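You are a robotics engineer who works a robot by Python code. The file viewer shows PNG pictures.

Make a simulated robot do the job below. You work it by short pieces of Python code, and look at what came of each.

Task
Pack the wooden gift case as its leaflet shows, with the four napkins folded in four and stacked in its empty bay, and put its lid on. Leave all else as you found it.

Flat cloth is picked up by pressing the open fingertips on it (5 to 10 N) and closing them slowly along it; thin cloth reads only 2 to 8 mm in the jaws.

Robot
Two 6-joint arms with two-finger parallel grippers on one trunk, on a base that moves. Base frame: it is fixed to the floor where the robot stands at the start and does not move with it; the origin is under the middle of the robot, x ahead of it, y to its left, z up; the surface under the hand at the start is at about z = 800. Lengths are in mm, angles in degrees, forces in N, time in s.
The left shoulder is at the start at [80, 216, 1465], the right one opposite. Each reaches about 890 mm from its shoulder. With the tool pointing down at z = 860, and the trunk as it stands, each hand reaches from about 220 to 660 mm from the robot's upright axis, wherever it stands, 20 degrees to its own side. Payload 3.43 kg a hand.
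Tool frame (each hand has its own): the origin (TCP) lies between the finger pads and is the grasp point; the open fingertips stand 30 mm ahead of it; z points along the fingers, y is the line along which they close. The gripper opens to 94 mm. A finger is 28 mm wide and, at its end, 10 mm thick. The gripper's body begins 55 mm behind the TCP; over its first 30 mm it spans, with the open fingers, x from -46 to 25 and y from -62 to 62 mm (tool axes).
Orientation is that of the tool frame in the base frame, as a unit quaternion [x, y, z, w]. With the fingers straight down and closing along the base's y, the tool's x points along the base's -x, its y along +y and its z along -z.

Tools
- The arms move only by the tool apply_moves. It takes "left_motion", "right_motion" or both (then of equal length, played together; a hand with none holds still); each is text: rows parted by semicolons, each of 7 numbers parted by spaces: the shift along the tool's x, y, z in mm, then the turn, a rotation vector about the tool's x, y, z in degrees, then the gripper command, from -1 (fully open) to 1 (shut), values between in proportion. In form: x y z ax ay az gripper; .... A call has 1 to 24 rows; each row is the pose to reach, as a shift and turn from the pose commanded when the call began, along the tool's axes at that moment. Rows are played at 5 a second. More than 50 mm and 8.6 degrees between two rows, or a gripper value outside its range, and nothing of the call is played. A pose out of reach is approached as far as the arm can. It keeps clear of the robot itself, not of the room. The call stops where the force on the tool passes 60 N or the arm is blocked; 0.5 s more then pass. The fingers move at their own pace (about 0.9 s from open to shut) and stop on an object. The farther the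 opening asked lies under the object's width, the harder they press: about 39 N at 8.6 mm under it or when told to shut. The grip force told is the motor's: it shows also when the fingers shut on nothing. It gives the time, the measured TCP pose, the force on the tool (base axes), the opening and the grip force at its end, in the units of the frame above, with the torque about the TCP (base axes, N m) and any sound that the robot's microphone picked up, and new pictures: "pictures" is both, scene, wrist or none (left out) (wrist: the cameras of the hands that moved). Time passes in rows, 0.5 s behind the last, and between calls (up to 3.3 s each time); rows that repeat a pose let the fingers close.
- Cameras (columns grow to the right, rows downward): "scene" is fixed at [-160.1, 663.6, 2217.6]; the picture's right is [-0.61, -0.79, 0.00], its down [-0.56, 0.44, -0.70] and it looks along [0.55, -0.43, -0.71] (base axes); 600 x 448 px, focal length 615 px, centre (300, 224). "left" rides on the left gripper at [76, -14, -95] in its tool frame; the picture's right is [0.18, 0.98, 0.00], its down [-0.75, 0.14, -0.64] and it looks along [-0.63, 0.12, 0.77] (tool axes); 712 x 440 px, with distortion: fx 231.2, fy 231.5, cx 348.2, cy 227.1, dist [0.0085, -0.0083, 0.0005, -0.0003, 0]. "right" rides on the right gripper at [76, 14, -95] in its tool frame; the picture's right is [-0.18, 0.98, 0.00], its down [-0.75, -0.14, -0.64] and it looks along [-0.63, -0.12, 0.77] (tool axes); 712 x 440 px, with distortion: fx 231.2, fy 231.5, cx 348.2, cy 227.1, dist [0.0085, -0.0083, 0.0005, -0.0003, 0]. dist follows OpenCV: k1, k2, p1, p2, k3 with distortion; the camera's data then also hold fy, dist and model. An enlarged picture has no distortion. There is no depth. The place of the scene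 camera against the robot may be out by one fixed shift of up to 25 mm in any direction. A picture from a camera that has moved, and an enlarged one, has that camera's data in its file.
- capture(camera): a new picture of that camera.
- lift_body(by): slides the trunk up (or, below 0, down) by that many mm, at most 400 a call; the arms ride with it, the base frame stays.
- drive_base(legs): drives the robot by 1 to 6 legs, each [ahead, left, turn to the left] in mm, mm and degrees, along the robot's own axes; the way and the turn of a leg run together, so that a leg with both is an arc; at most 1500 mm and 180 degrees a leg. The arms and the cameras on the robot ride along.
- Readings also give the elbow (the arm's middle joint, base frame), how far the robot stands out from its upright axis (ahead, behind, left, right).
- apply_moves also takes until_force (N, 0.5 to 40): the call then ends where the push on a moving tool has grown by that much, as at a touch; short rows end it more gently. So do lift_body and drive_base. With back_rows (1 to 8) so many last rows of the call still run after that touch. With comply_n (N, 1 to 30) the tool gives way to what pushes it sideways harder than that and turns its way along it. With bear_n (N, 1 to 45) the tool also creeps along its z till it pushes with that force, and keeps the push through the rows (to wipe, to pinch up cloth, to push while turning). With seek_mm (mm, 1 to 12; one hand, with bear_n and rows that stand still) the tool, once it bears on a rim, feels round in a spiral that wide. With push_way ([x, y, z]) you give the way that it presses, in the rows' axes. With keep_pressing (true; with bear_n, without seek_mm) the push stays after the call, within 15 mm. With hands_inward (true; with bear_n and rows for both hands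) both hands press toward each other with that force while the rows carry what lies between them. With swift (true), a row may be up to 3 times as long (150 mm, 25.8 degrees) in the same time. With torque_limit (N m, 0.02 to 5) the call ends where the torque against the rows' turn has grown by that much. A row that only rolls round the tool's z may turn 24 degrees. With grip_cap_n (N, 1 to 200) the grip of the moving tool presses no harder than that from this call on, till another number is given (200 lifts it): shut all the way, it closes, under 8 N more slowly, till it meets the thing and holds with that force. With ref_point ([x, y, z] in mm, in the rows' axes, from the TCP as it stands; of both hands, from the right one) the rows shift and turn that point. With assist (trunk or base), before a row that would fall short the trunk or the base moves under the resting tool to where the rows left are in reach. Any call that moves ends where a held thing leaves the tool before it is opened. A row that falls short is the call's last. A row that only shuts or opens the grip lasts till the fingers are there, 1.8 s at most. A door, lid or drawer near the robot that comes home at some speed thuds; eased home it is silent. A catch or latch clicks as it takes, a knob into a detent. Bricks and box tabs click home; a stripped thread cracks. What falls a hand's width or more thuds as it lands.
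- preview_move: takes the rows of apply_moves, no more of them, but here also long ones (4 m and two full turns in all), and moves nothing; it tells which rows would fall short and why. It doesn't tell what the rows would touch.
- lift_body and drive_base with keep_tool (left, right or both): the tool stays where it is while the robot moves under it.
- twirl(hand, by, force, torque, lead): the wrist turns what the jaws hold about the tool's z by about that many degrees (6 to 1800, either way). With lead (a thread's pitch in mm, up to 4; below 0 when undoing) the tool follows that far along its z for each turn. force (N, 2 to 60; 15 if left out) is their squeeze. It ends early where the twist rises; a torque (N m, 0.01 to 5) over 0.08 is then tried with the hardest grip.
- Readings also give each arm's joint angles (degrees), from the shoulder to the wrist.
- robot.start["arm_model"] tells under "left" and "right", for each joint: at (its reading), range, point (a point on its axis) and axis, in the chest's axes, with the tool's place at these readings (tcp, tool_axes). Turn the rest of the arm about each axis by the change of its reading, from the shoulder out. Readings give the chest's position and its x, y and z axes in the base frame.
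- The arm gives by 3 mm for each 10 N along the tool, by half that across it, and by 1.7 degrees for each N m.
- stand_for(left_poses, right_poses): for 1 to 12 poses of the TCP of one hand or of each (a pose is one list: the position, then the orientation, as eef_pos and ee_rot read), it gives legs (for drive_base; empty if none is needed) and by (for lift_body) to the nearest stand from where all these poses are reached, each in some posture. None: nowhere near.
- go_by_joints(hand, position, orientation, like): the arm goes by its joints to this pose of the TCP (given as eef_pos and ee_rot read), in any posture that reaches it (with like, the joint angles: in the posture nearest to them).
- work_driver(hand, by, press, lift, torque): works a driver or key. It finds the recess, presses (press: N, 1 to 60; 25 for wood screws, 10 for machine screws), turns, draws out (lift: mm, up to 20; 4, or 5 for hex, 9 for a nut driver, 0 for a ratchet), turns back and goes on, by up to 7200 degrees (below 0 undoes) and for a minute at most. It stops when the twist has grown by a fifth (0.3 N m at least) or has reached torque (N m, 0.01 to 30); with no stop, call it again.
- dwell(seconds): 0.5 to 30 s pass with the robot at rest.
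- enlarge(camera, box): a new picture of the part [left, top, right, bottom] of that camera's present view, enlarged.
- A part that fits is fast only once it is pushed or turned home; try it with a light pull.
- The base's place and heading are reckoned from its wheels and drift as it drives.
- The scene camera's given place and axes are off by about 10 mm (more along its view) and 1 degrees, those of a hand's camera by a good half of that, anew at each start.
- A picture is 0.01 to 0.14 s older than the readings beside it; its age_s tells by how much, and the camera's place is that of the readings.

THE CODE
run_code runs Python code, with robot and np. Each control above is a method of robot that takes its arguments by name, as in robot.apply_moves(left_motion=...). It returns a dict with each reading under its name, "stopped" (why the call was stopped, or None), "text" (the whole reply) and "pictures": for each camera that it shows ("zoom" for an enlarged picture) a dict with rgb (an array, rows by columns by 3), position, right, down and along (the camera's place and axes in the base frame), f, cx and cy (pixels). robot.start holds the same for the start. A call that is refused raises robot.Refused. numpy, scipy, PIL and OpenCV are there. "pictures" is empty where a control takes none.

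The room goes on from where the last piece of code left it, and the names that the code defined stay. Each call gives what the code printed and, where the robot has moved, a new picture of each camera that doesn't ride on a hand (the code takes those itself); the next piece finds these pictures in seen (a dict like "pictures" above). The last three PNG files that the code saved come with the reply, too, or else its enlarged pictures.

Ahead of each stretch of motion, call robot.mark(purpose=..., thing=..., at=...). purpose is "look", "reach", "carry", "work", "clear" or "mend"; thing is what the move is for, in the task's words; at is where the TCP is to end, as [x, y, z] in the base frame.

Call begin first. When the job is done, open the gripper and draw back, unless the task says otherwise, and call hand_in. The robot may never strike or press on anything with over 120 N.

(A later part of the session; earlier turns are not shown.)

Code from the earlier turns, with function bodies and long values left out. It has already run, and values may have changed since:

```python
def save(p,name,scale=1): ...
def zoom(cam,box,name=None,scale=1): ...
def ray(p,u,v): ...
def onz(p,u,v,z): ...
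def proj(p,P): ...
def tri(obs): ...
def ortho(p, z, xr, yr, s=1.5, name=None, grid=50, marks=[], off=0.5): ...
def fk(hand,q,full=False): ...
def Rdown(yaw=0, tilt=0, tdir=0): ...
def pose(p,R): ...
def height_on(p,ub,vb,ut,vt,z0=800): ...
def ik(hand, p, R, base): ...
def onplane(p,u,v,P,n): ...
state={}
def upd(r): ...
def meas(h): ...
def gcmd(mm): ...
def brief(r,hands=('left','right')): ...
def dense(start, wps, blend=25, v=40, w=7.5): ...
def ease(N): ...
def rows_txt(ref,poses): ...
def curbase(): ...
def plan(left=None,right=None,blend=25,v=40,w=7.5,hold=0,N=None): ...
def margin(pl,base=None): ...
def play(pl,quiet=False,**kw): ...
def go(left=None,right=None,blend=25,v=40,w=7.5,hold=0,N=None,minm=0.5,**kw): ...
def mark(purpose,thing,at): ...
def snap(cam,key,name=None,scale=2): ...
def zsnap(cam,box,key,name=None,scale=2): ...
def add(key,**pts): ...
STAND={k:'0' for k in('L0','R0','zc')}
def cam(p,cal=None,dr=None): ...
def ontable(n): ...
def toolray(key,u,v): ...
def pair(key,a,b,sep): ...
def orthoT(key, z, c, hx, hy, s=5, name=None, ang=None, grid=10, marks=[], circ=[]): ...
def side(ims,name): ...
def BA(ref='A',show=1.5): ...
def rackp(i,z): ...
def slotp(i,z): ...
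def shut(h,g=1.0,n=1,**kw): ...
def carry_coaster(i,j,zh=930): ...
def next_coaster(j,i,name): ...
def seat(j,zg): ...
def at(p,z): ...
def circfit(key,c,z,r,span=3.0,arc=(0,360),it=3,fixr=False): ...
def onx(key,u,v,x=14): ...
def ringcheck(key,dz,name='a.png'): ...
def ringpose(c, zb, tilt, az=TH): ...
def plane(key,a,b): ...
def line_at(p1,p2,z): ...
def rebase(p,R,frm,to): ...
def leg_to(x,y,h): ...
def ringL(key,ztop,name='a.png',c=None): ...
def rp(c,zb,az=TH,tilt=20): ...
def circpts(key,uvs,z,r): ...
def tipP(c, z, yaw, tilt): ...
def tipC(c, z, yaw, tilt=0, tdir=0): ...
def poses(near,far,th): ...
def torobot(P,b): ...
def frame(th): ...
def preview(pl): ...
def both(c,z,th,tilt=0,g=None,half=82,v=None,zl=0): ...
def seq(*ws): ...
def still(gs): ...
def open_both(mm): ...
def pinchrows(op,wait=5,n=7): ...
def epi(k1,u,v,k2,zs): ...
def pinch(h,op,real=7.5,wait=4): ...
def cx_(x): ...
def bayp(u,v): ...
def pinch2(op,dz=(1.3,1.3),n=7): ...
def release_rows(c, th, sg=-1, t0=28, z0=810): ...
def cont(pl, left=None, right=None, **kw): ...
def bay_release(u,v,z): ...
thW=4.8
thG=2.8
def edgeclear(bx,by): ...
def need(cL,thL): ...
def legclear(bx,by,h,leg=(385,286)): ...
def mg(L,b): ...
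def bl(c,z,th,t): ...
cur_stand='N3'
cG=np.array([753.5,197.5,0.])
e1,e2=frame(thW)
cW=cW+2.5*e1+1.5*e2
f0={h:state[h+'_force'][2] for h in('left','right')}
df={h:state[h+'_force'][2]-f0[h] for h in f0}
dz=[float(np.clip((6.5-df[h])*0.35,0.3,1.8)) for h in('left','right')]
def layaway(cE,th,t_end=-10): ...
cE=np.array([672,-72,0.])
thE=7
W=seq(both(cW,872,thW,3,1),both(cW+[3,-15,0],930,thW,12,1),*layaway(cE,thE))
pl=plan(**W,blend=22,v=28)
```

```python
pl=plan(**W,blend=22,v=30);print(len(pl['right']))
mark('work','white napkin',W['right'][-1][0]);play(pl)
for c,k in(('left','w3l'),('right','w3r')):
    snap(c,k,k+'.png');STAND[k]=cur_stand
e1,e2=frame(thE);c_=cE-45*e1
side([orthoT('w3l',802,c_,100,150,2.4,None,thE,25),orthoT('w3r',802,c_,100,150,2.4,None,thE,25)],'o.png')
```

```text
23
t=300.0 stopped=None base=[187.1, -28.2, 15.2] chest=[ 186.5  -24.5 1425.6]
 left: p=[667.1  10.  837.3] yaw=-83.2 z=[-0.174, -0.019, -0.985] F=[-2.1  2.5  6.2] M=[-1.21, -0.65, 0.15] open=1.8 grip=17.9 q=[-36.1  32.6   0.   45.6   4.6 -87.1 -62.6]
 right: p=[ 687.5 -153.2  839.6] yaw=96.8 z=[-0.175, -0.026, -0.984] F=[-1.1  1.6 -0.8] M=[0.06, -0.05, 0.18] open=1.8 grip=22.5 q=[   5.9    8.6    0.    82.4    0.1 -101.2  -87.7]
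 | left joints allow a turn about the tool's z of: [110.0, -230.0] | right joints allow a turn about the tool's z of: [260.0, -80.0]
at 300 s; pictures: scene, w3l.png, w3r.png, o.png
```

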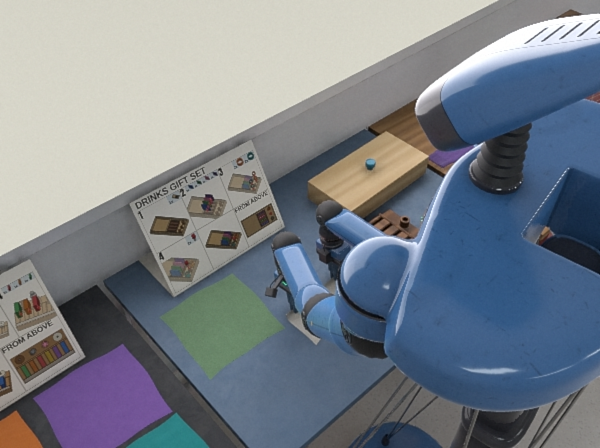

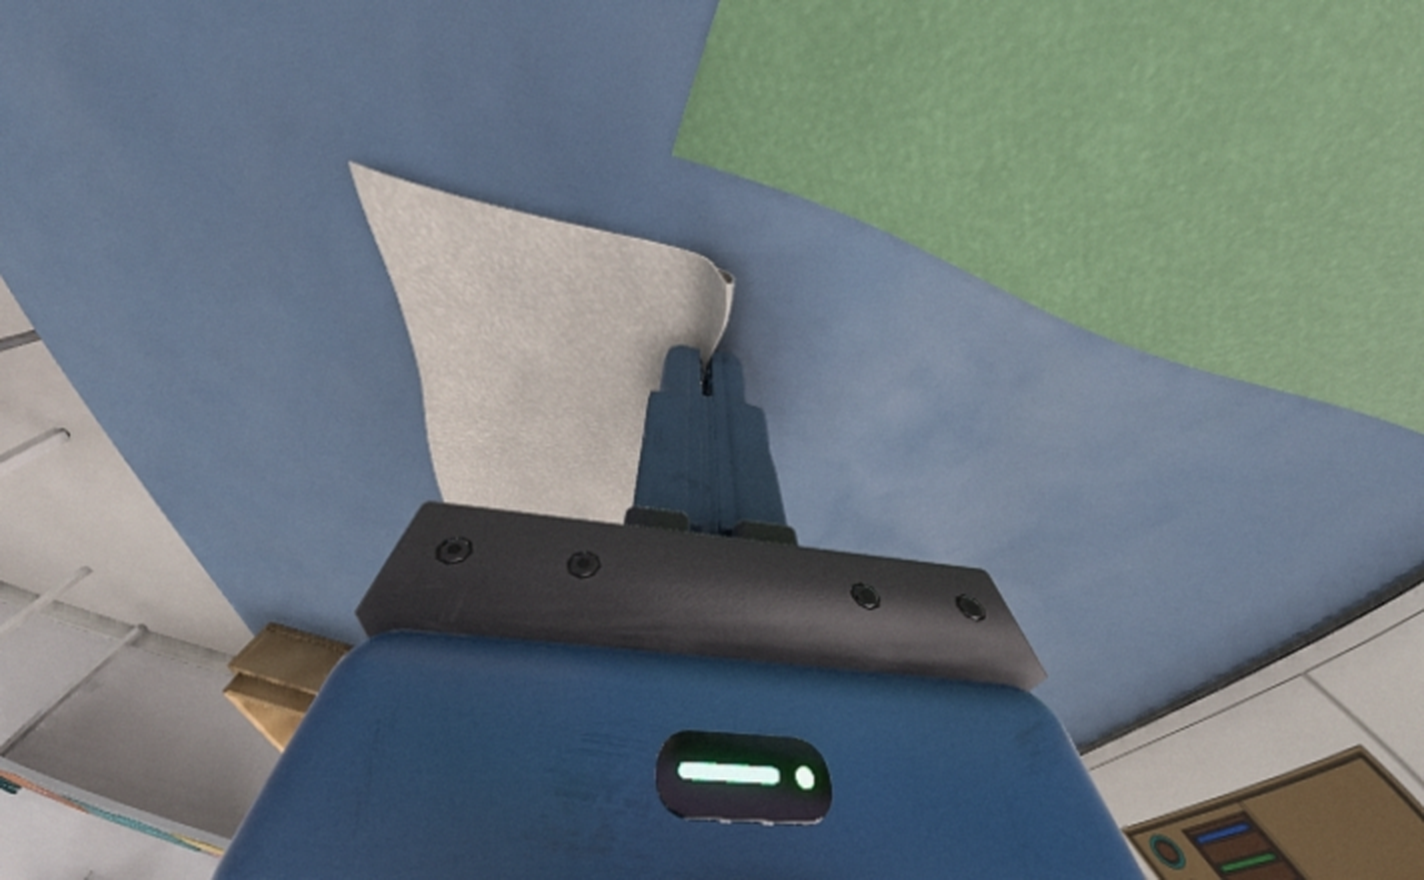

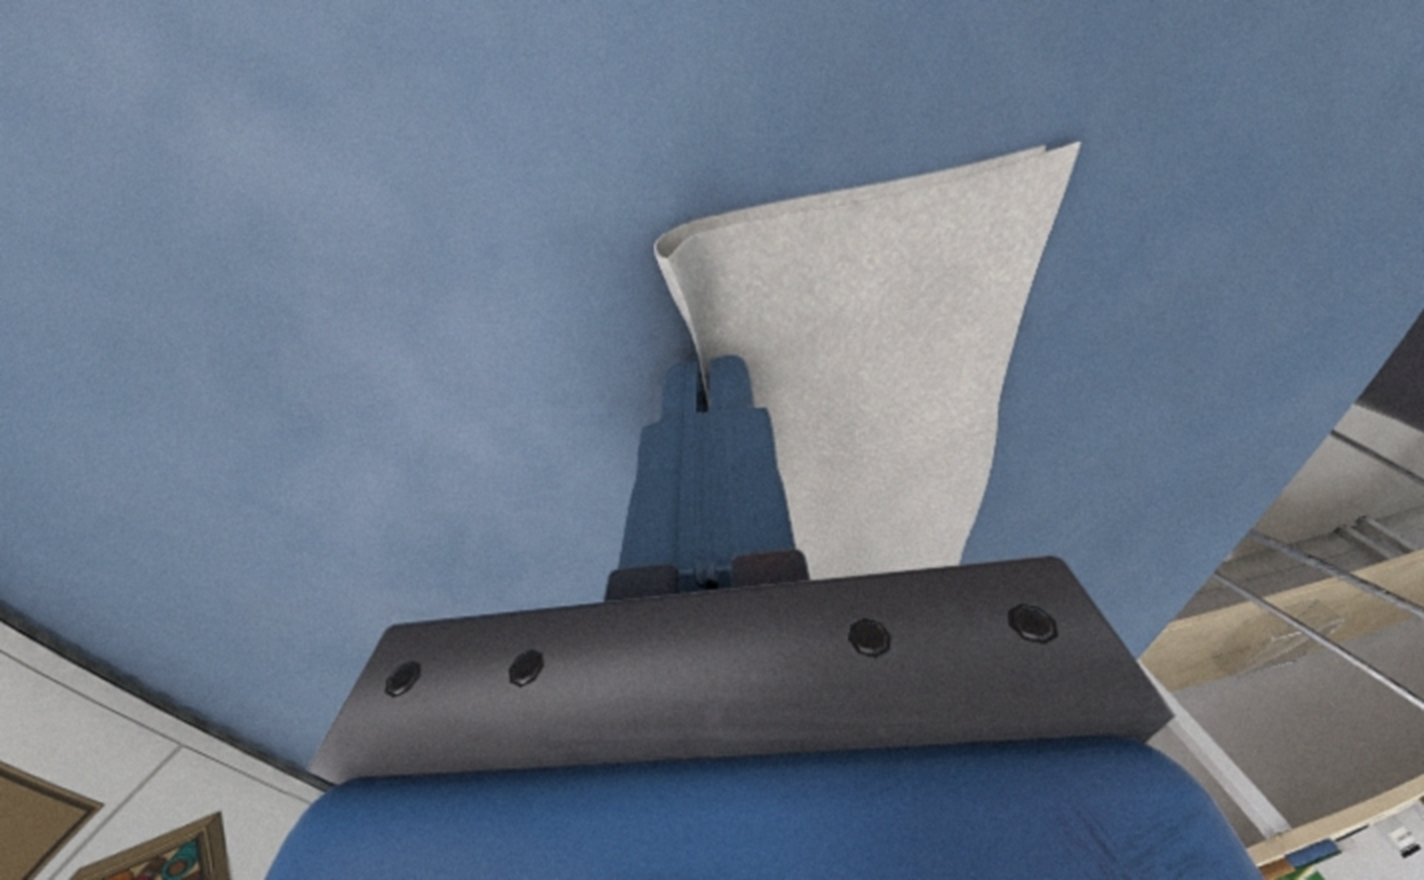

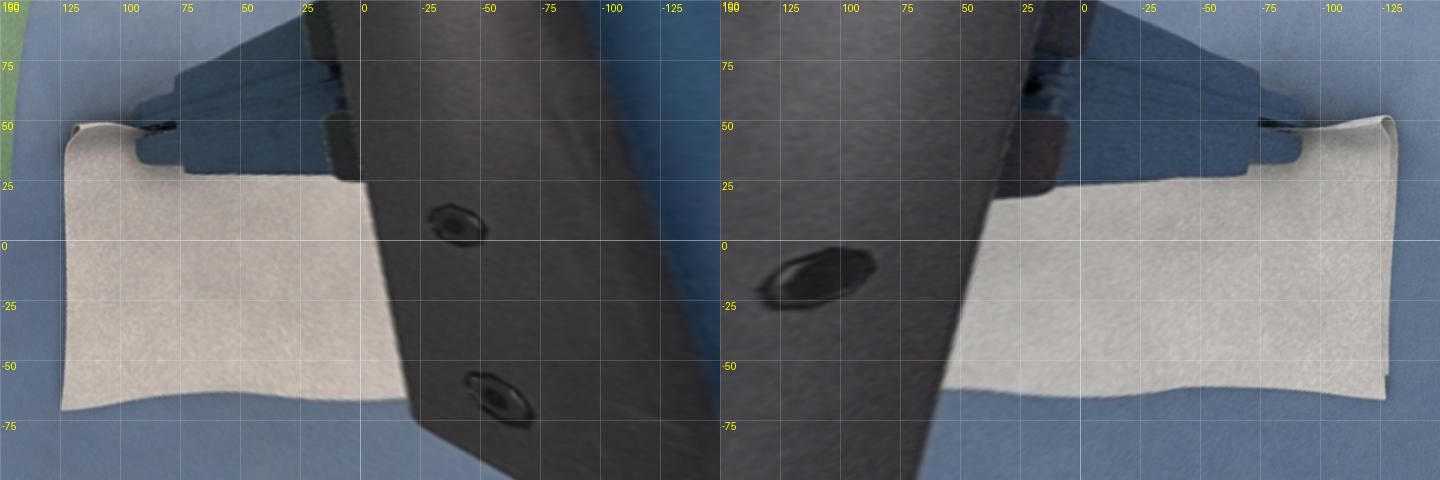

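```python
cS=cE-46*e1-2*e2;thS=thE+0.5
pl=release_rows(cE,thE,sg=1,t0=-10,z0=809)
hovL=both(cG-[15,0,0],872,thG,4,gcmd(42))['left']
L=[(*tipC(cE+25*e1+115*e2,872,thE-90,0),gcmd(30)),hovL]
Rr=[(*tipC(cE+18*e1-70*e2,872,thE+70,0),gcmd(40)),(*tipC(cS+8*e1-8*e2,856,thS+8,0),gcmd(56)),(*tipC(cS,836,thS),gcmd(56))]
pl=cont(pl,L,Rr);print(len(pl['right']),margin(pl))
if preview(pl):
    mark('reach','white napkin',Rr[-1][0])
    play(pl)
    snap('right','w4r','w4r.png');STAND['w4r']=cur_stand
    orthoT('w4r',802,cS,100,150,3,'o.png',thS,25)
```

```text
18 {'left': 7.3, 'right': 11.2}
preview: every row is in reach
t=304.3 stopped=None base=[187.1, -28.2, 15.2] chest=[ 186.6  -24.2 1425.6]
 left: p=[730.9 280.  902.3] yaw=-86.8 z=[0.069, 0.006, -0.998] F=[-3.2  4.5  6.5] M=[-1.01, -0.85, -0.04] open=41.9 grip=0.0 q=[ -6.7  26.4   0.   68.3   0.3 -90.8 -95.2]
 right: p=[626.1 -80.2 865.6] yaw=7.6 z=[0.004, 0.004, -1.0] F=[-0.2  0.1  0.8] M=[0.04, 0.12, 0.13] open=55.9 grip=0.1 q=[ -8.2  -3.8   0.  102.    0.1 -98.   15.6]
 | left joints allow a turn about the tool's z of: [70.0, -260.0] | right joints allow a turn about the tool's z of: [150.0, -180.0]
at 304 s; pictures: scene, w4r.png, o.png
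```

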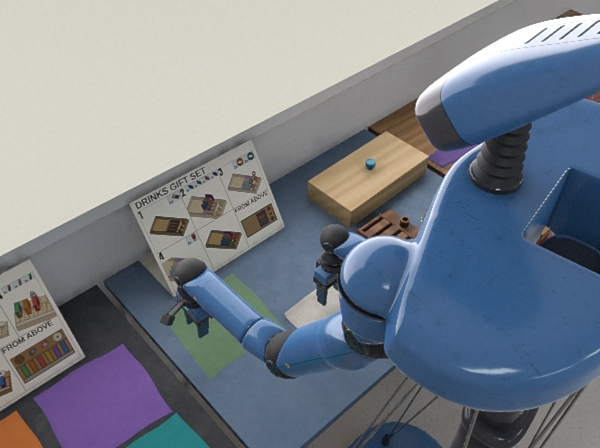

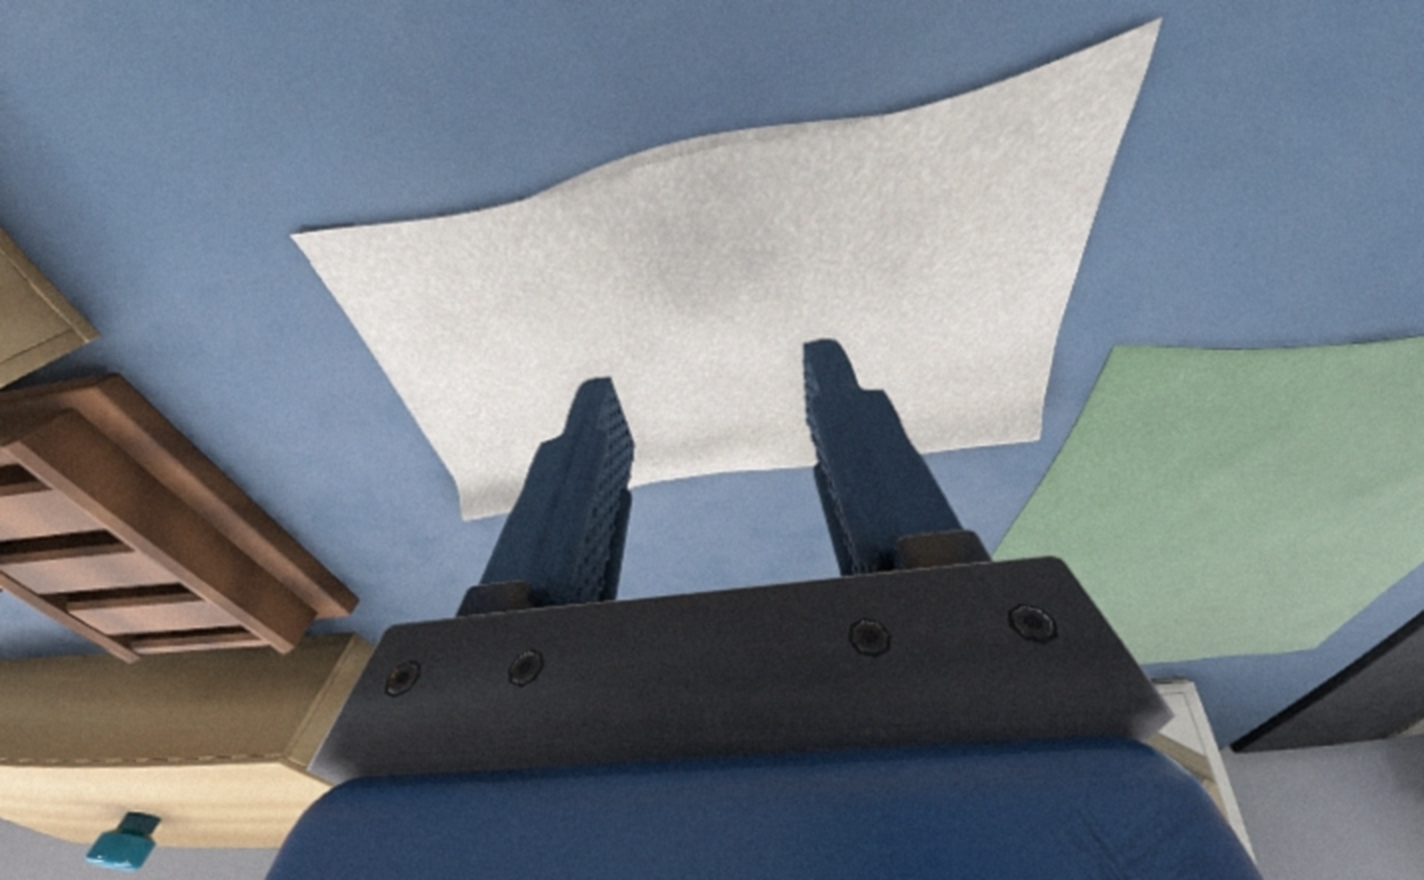

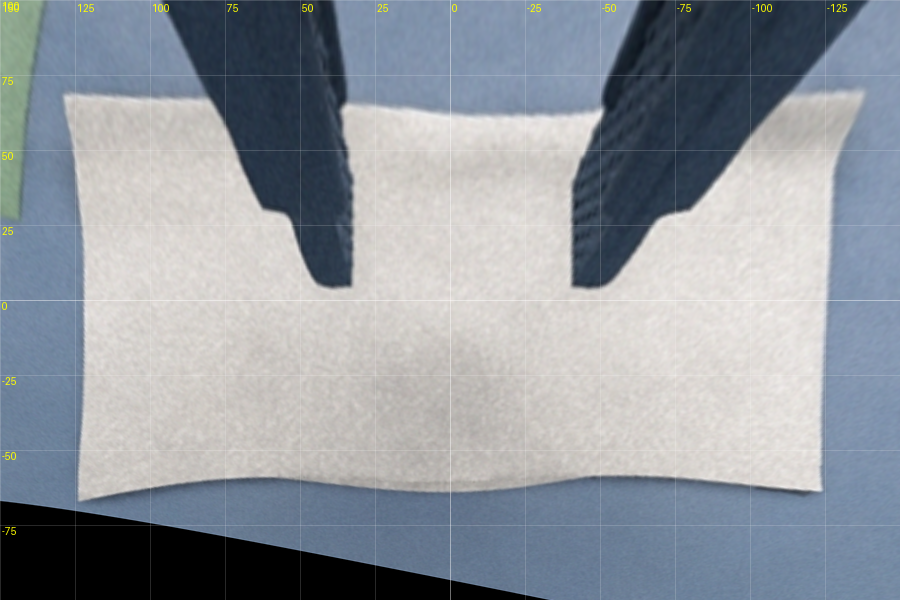

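```python
cS=cS-1*e1-1*e2
mark('work','white napkin',at(cS,831))
go(right=[(*tipC(cS,803,thS),gcmd(56))],v=20,quiet=True)
r=pinch('right',56,8.5,3)
snap('right','w5r','w5r.png');STAND['w5r']=cur_stand
zsnap('right',[280,60,440,230],'w5rz','a.png',2)
orthoT('w5r',802,cS,100,150,3,'o.png',thS,25)
```

```text
t=310.3 stopped=None base=[187.1, -28.2, 15.2] chest=[ 185.8  -24.  1425.6]
 right: p=[626.7 -78.9 831.5] yaw=7.7 z=[-0.006, -0.004, -1.0] F=[0.2 0.6 8.2] M=[-0.04, 0.11, -0.15] open=9.2 grip=38.8 q=[ -8.4  -3.1   0.   95.2   0.  -92.4  15.6]
 | right joints allow a turn about the tool's z of: [150.0, -180.0]
at 310 s; pictures: scene, w5r.png, a.png, o.png
```

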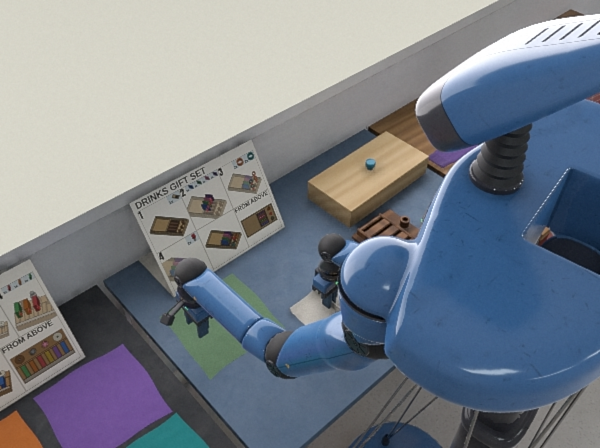

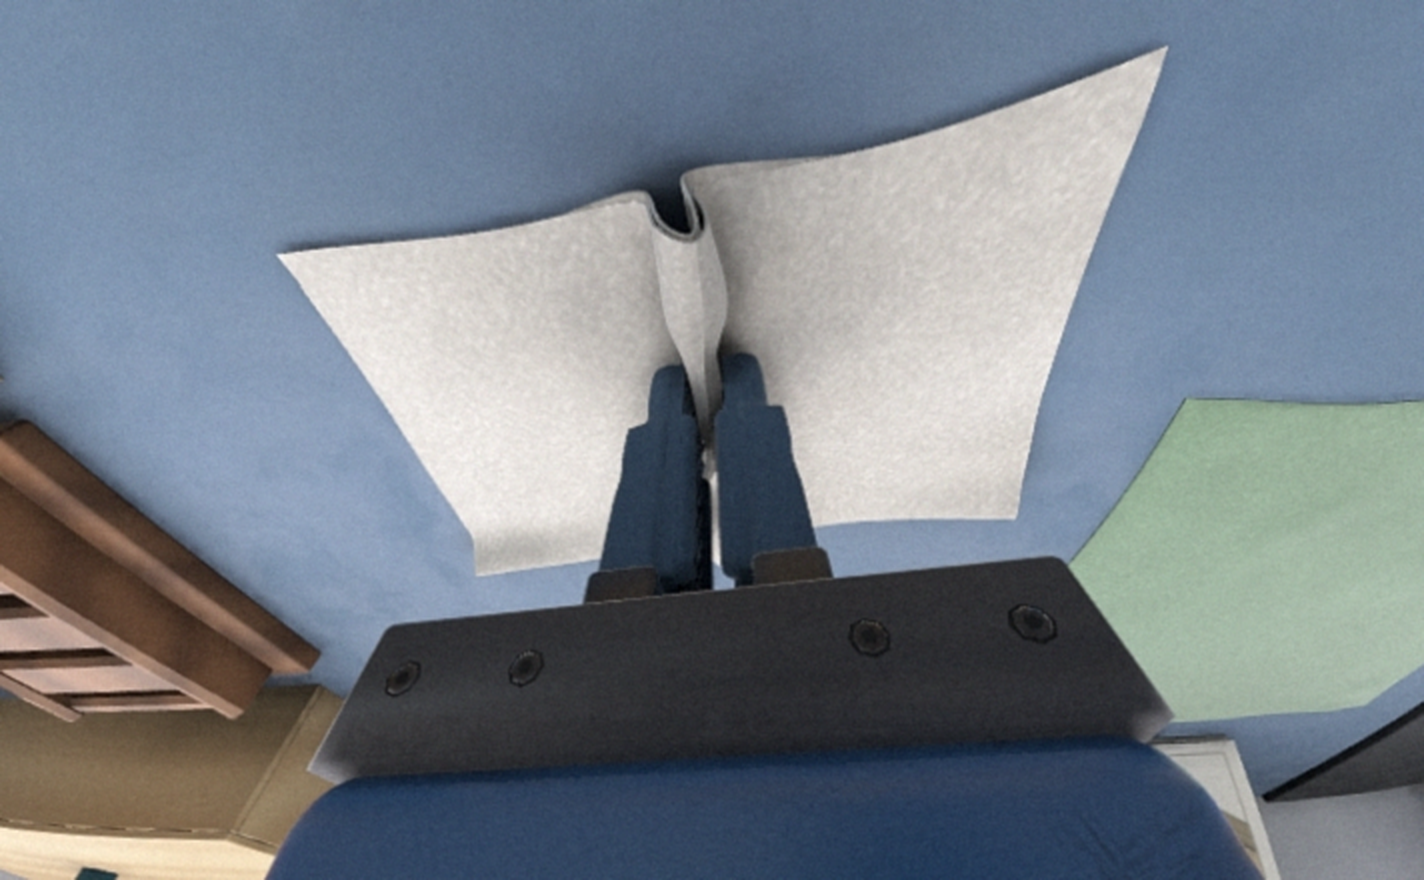

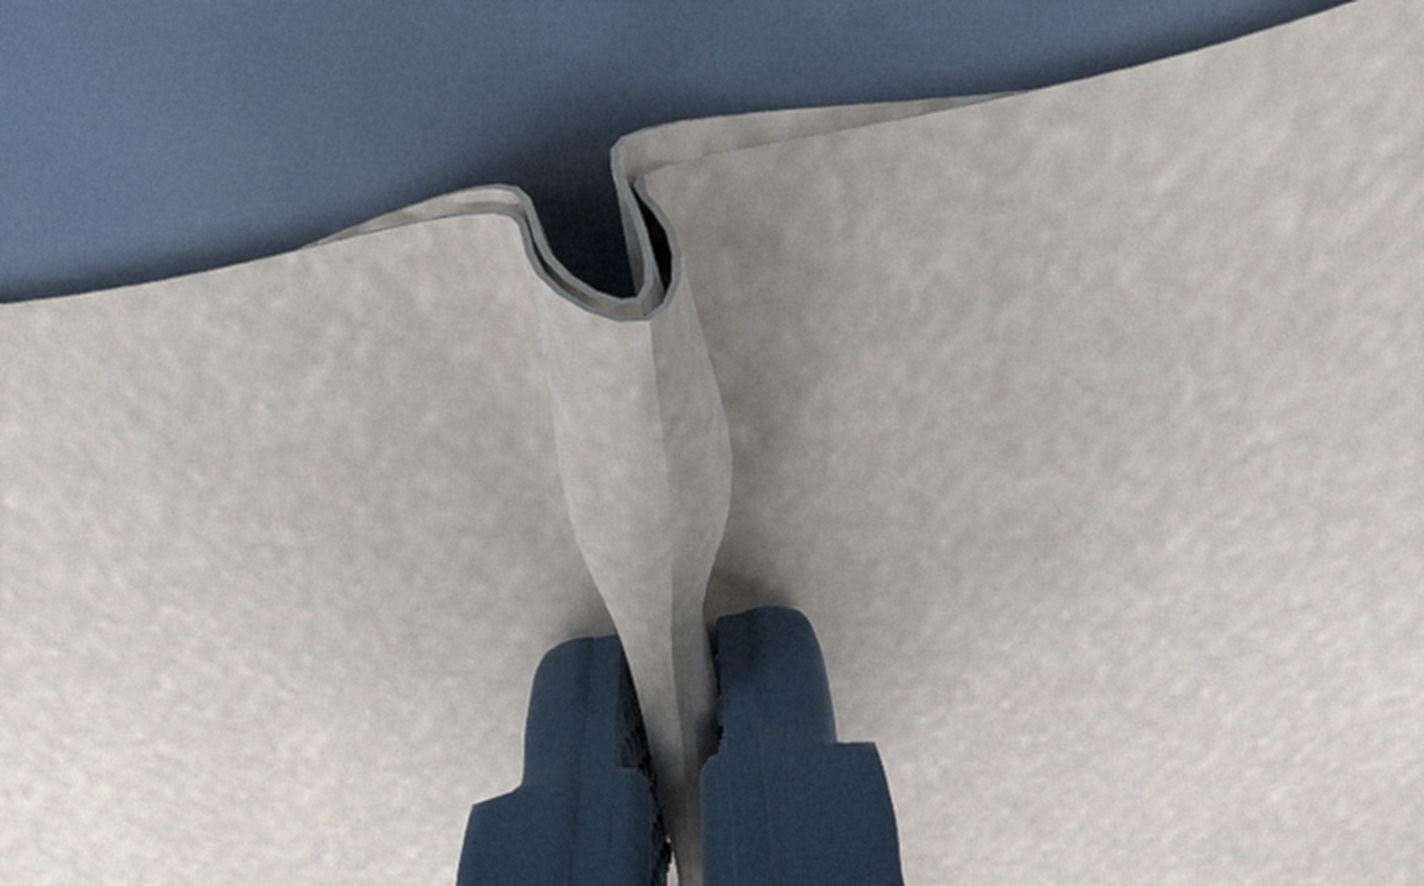

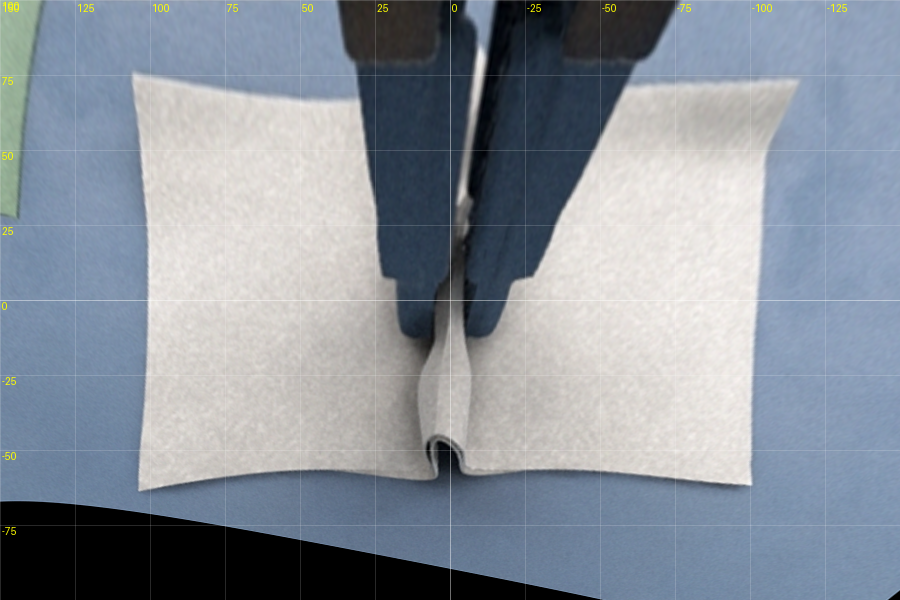

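```python
mark('carry','white napkin',at(cS,858))
go(right=[(*tipC(cS,829,thS),1.0)],v=10)
snap('right','w6r','w6r.png');STAND['w6r']=cur_stand
zsnap('right',[270,50,450,230],'w6rz','a.png',2)
orthoT('w6r',802,cS,100,150,3,'o.png',thS,25)
```

```text
t=311.4 stopped=None base=[187.1, -28.2, 15.2] chest=[ 186.6  -24.3 1425.6]
 right: p=[625.1 -81.6 855.9] yaw=7.5 z=[-0.0, 0.002, -1.0] F=[0.5 0.6 0.2] M=[-0.24, 0.11, -0.29] open=7.8 grip=36.5 q=[ -8.1  -3.9   0.  100.5   0.1 -96.5  15.6]
 | right joints allow a turn about the tool's z of: [150.0, -180.0]
at 311 s; pictures: scene, w6r.png, a.png, o.png
```

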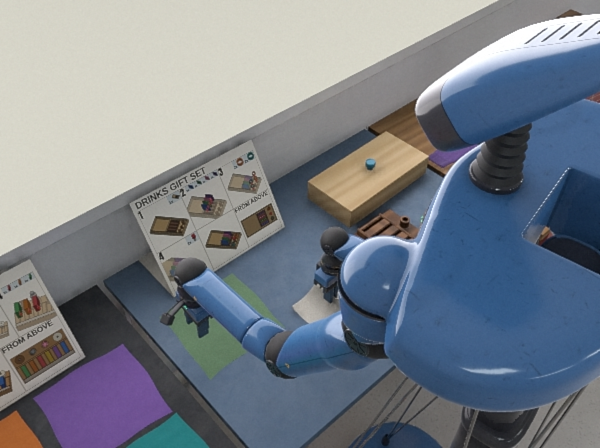

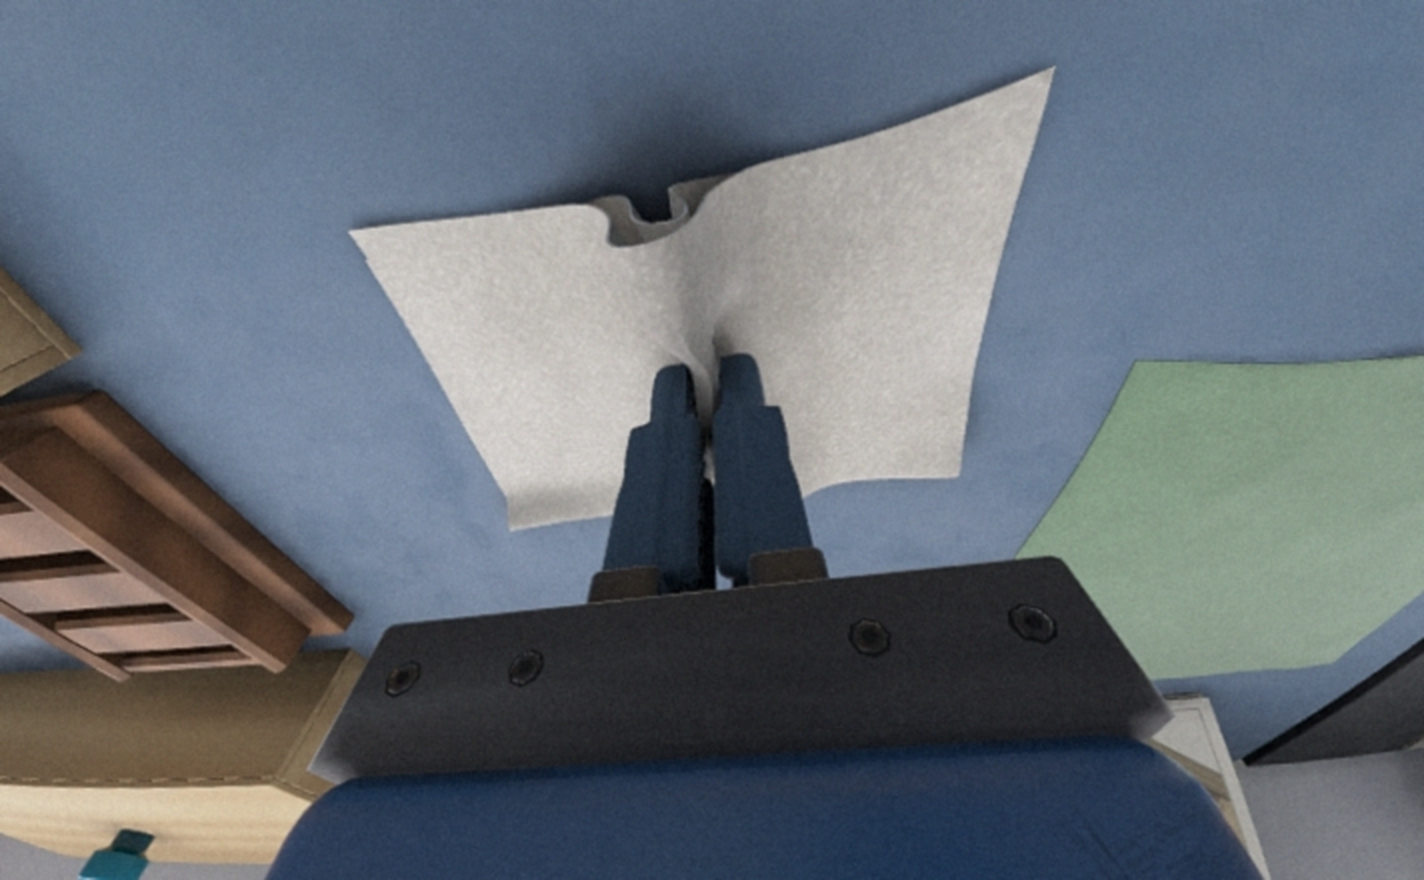

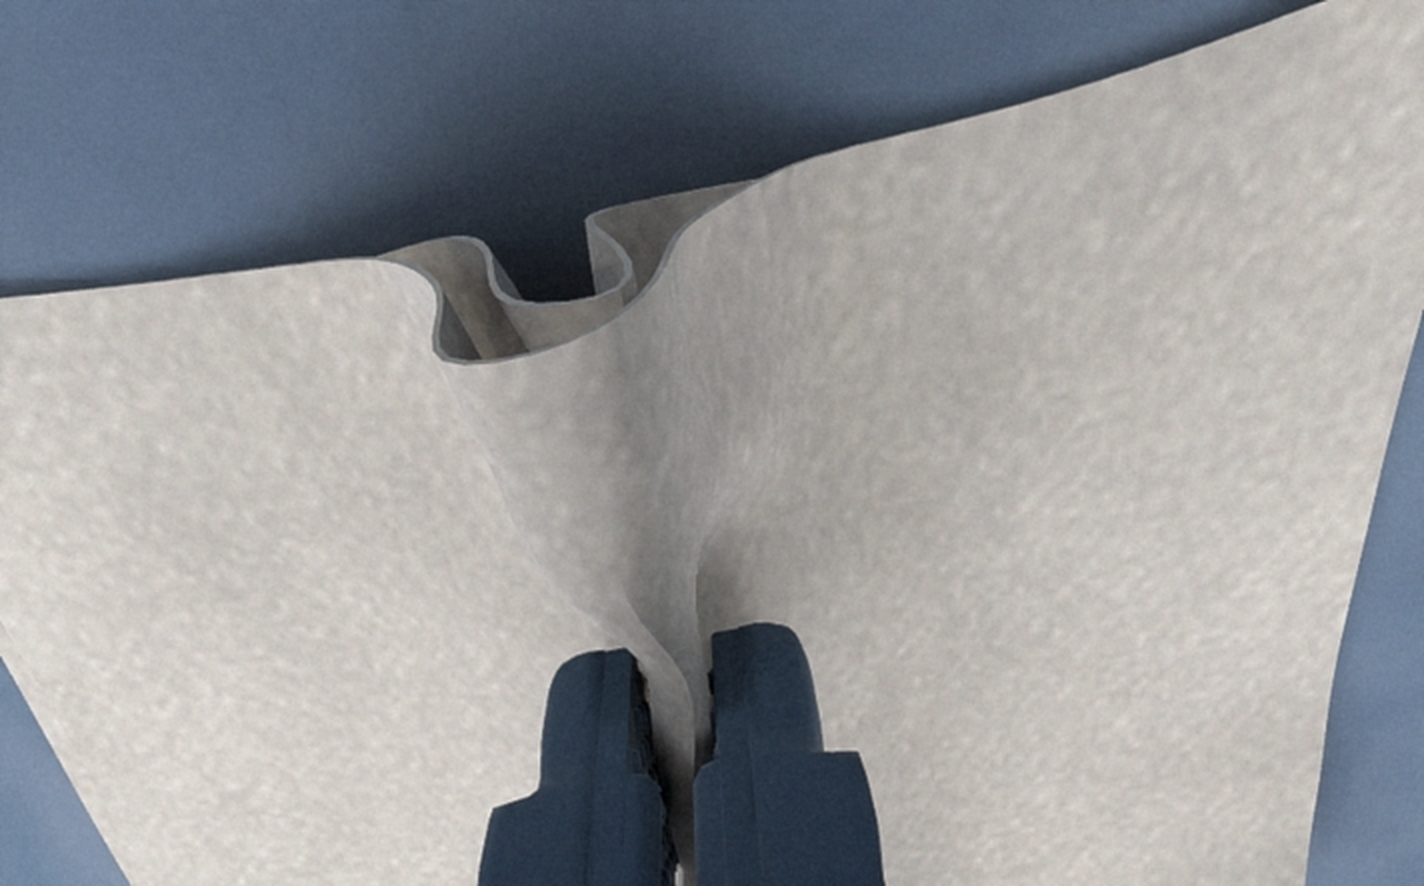

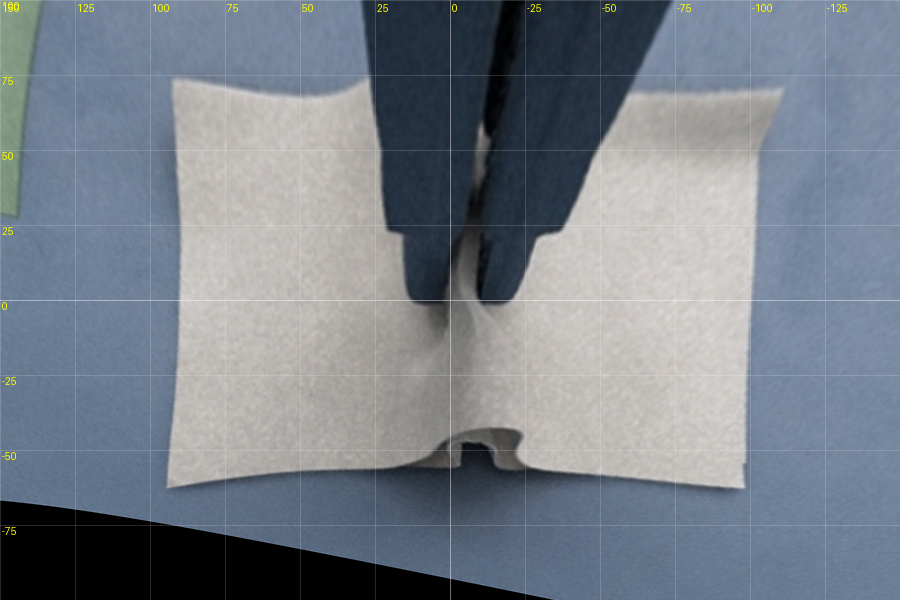

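```python
cS2=cS-5*e1-3*e2
mark('mend','white napkin',at(cS2,831))
pl={'right':[(*tipC(cS-2*e2,822,thS),1.0),(*tipC(cS-2*e2,817,thS),1.0),(*tipC(cS-2*e2,816,thS),gcmd(46)),(*tipC(cS-3*e2,816,thS),gcmd(46)),(*tipC(cS2,815,thS),gcmd(46)),(*tipC(cS2,812,thS),gcmd(46))]}
play(pl)
snap('right','w7r','w7r.png');STAND['w7r']=cur_stand
zsnap('right',[260,60,460,260],'w7rz','a.png',2)
orthoT('w7r',802,cS,100,150,3,'o.png',thS,25)
```

```text
t=313.1 stopped=None base=[187.1, -28.2, 15.2] chest=[ 186.7  -24.2 1425.6]
 right: p=[620.6 -84.1 842.4] yaw=7.5 z=[-0.002, 0.002, -1.0] F=[-1.6 -0.3  0. ] M=[0.21, -0.13, -0.09] open=46.0 grip=0.0 q=[ -8.   -4.6   0.   98.8   0.1 -94.2  15.5]
 | right joints allow a turn about the tool's z of: [150.0, -180.0]
at 313 s; pictures: scene, w7r.png, a.png, o.png
```

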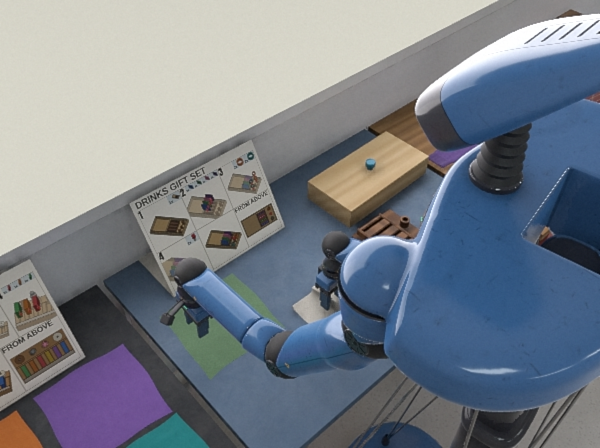

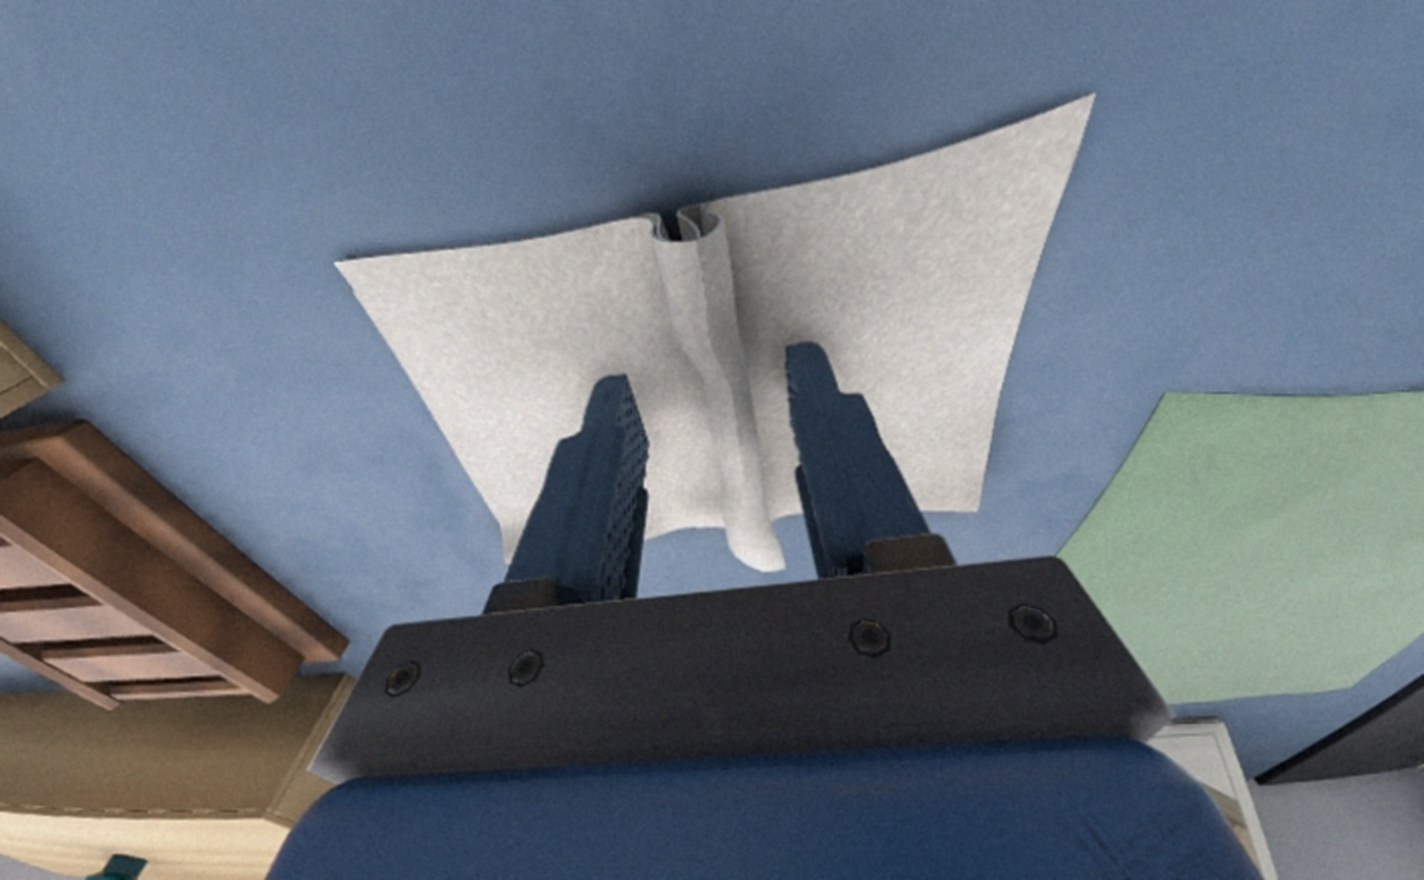

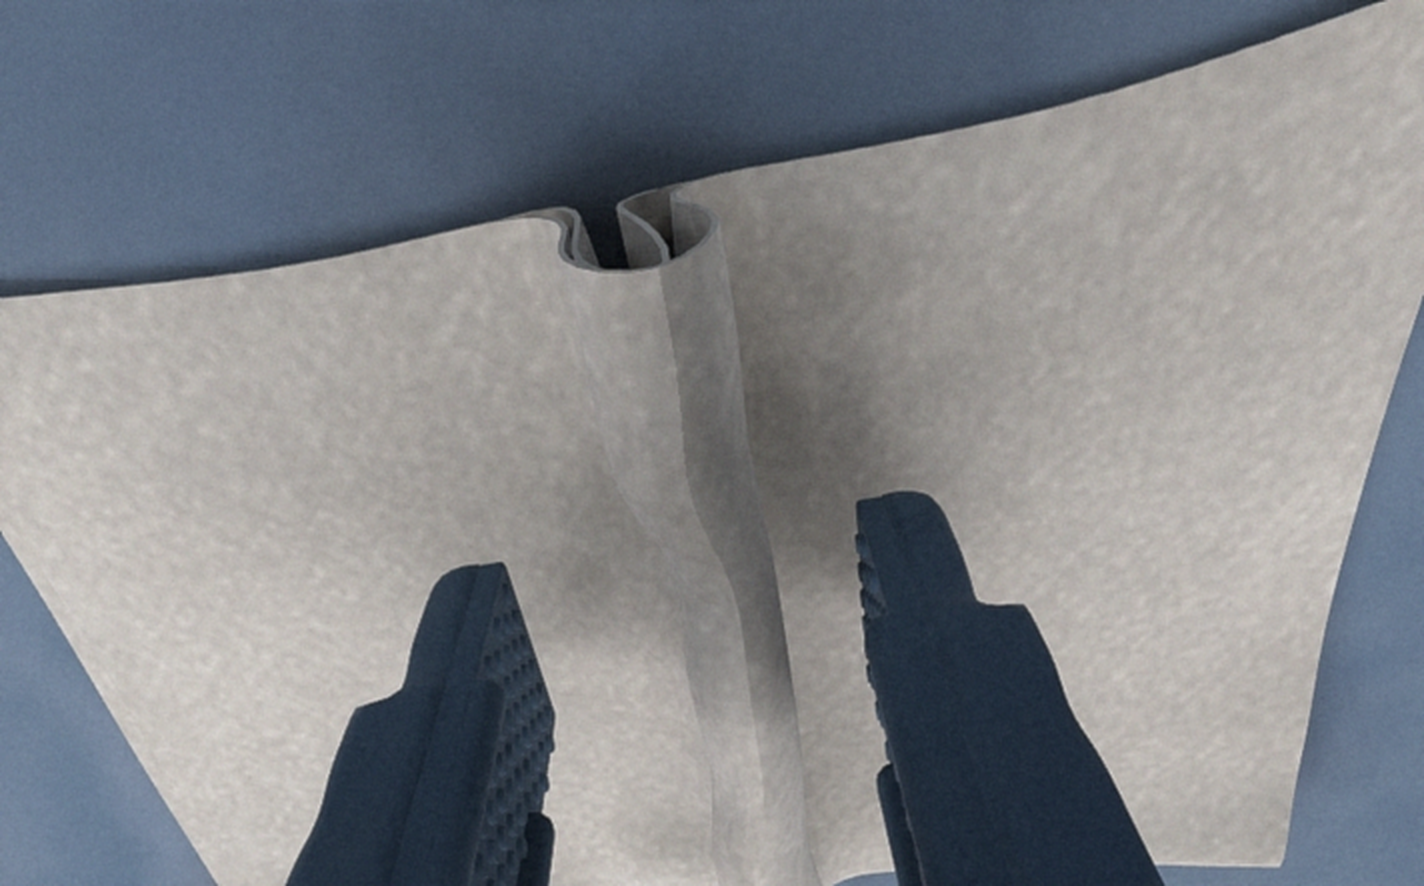

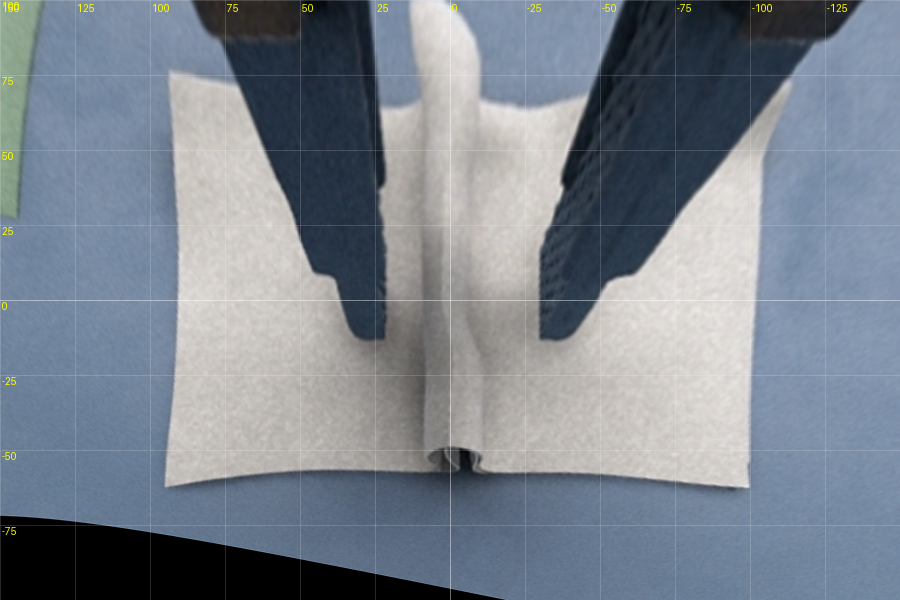

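```python
cS2=cS-4*e1-2*e2
go(right=[(*tipC(cS2,803,thS),gcmd(36))],v=10,quiet=True,hold=1)
r=pinch('right',36,8.5,2)
snap('right','w8r','w8r.png');STAND['w8r']=cur_stand
zsnap('right',[270,60,450,260],'w8rz','a.png',2)
orthoT('w8r',802,cS,100,150,3,'o.png',thS,25)
```

```text
t=318.8 stopped=None base=[187.1, -28.2, 15.2] chest=[ 186.   -24.1 1425.5]
 right: p=[622.9 -83.  831.5] yaw=7.6 z=[0.006, 0.0, -1.0] F=[-0.7  0.3  6.9] M=[-0.08, 0.07, -0.24] open=7.8 grip=38.3 q=[ -8.1  -4.3   0.   96.5  -0.1 -91.8  15.4]
 | right joints allow a turn about the tool's z of: [150.0, -180.0]
at 319 s; pictures: scene, w8r.png, a.png, o.png
```

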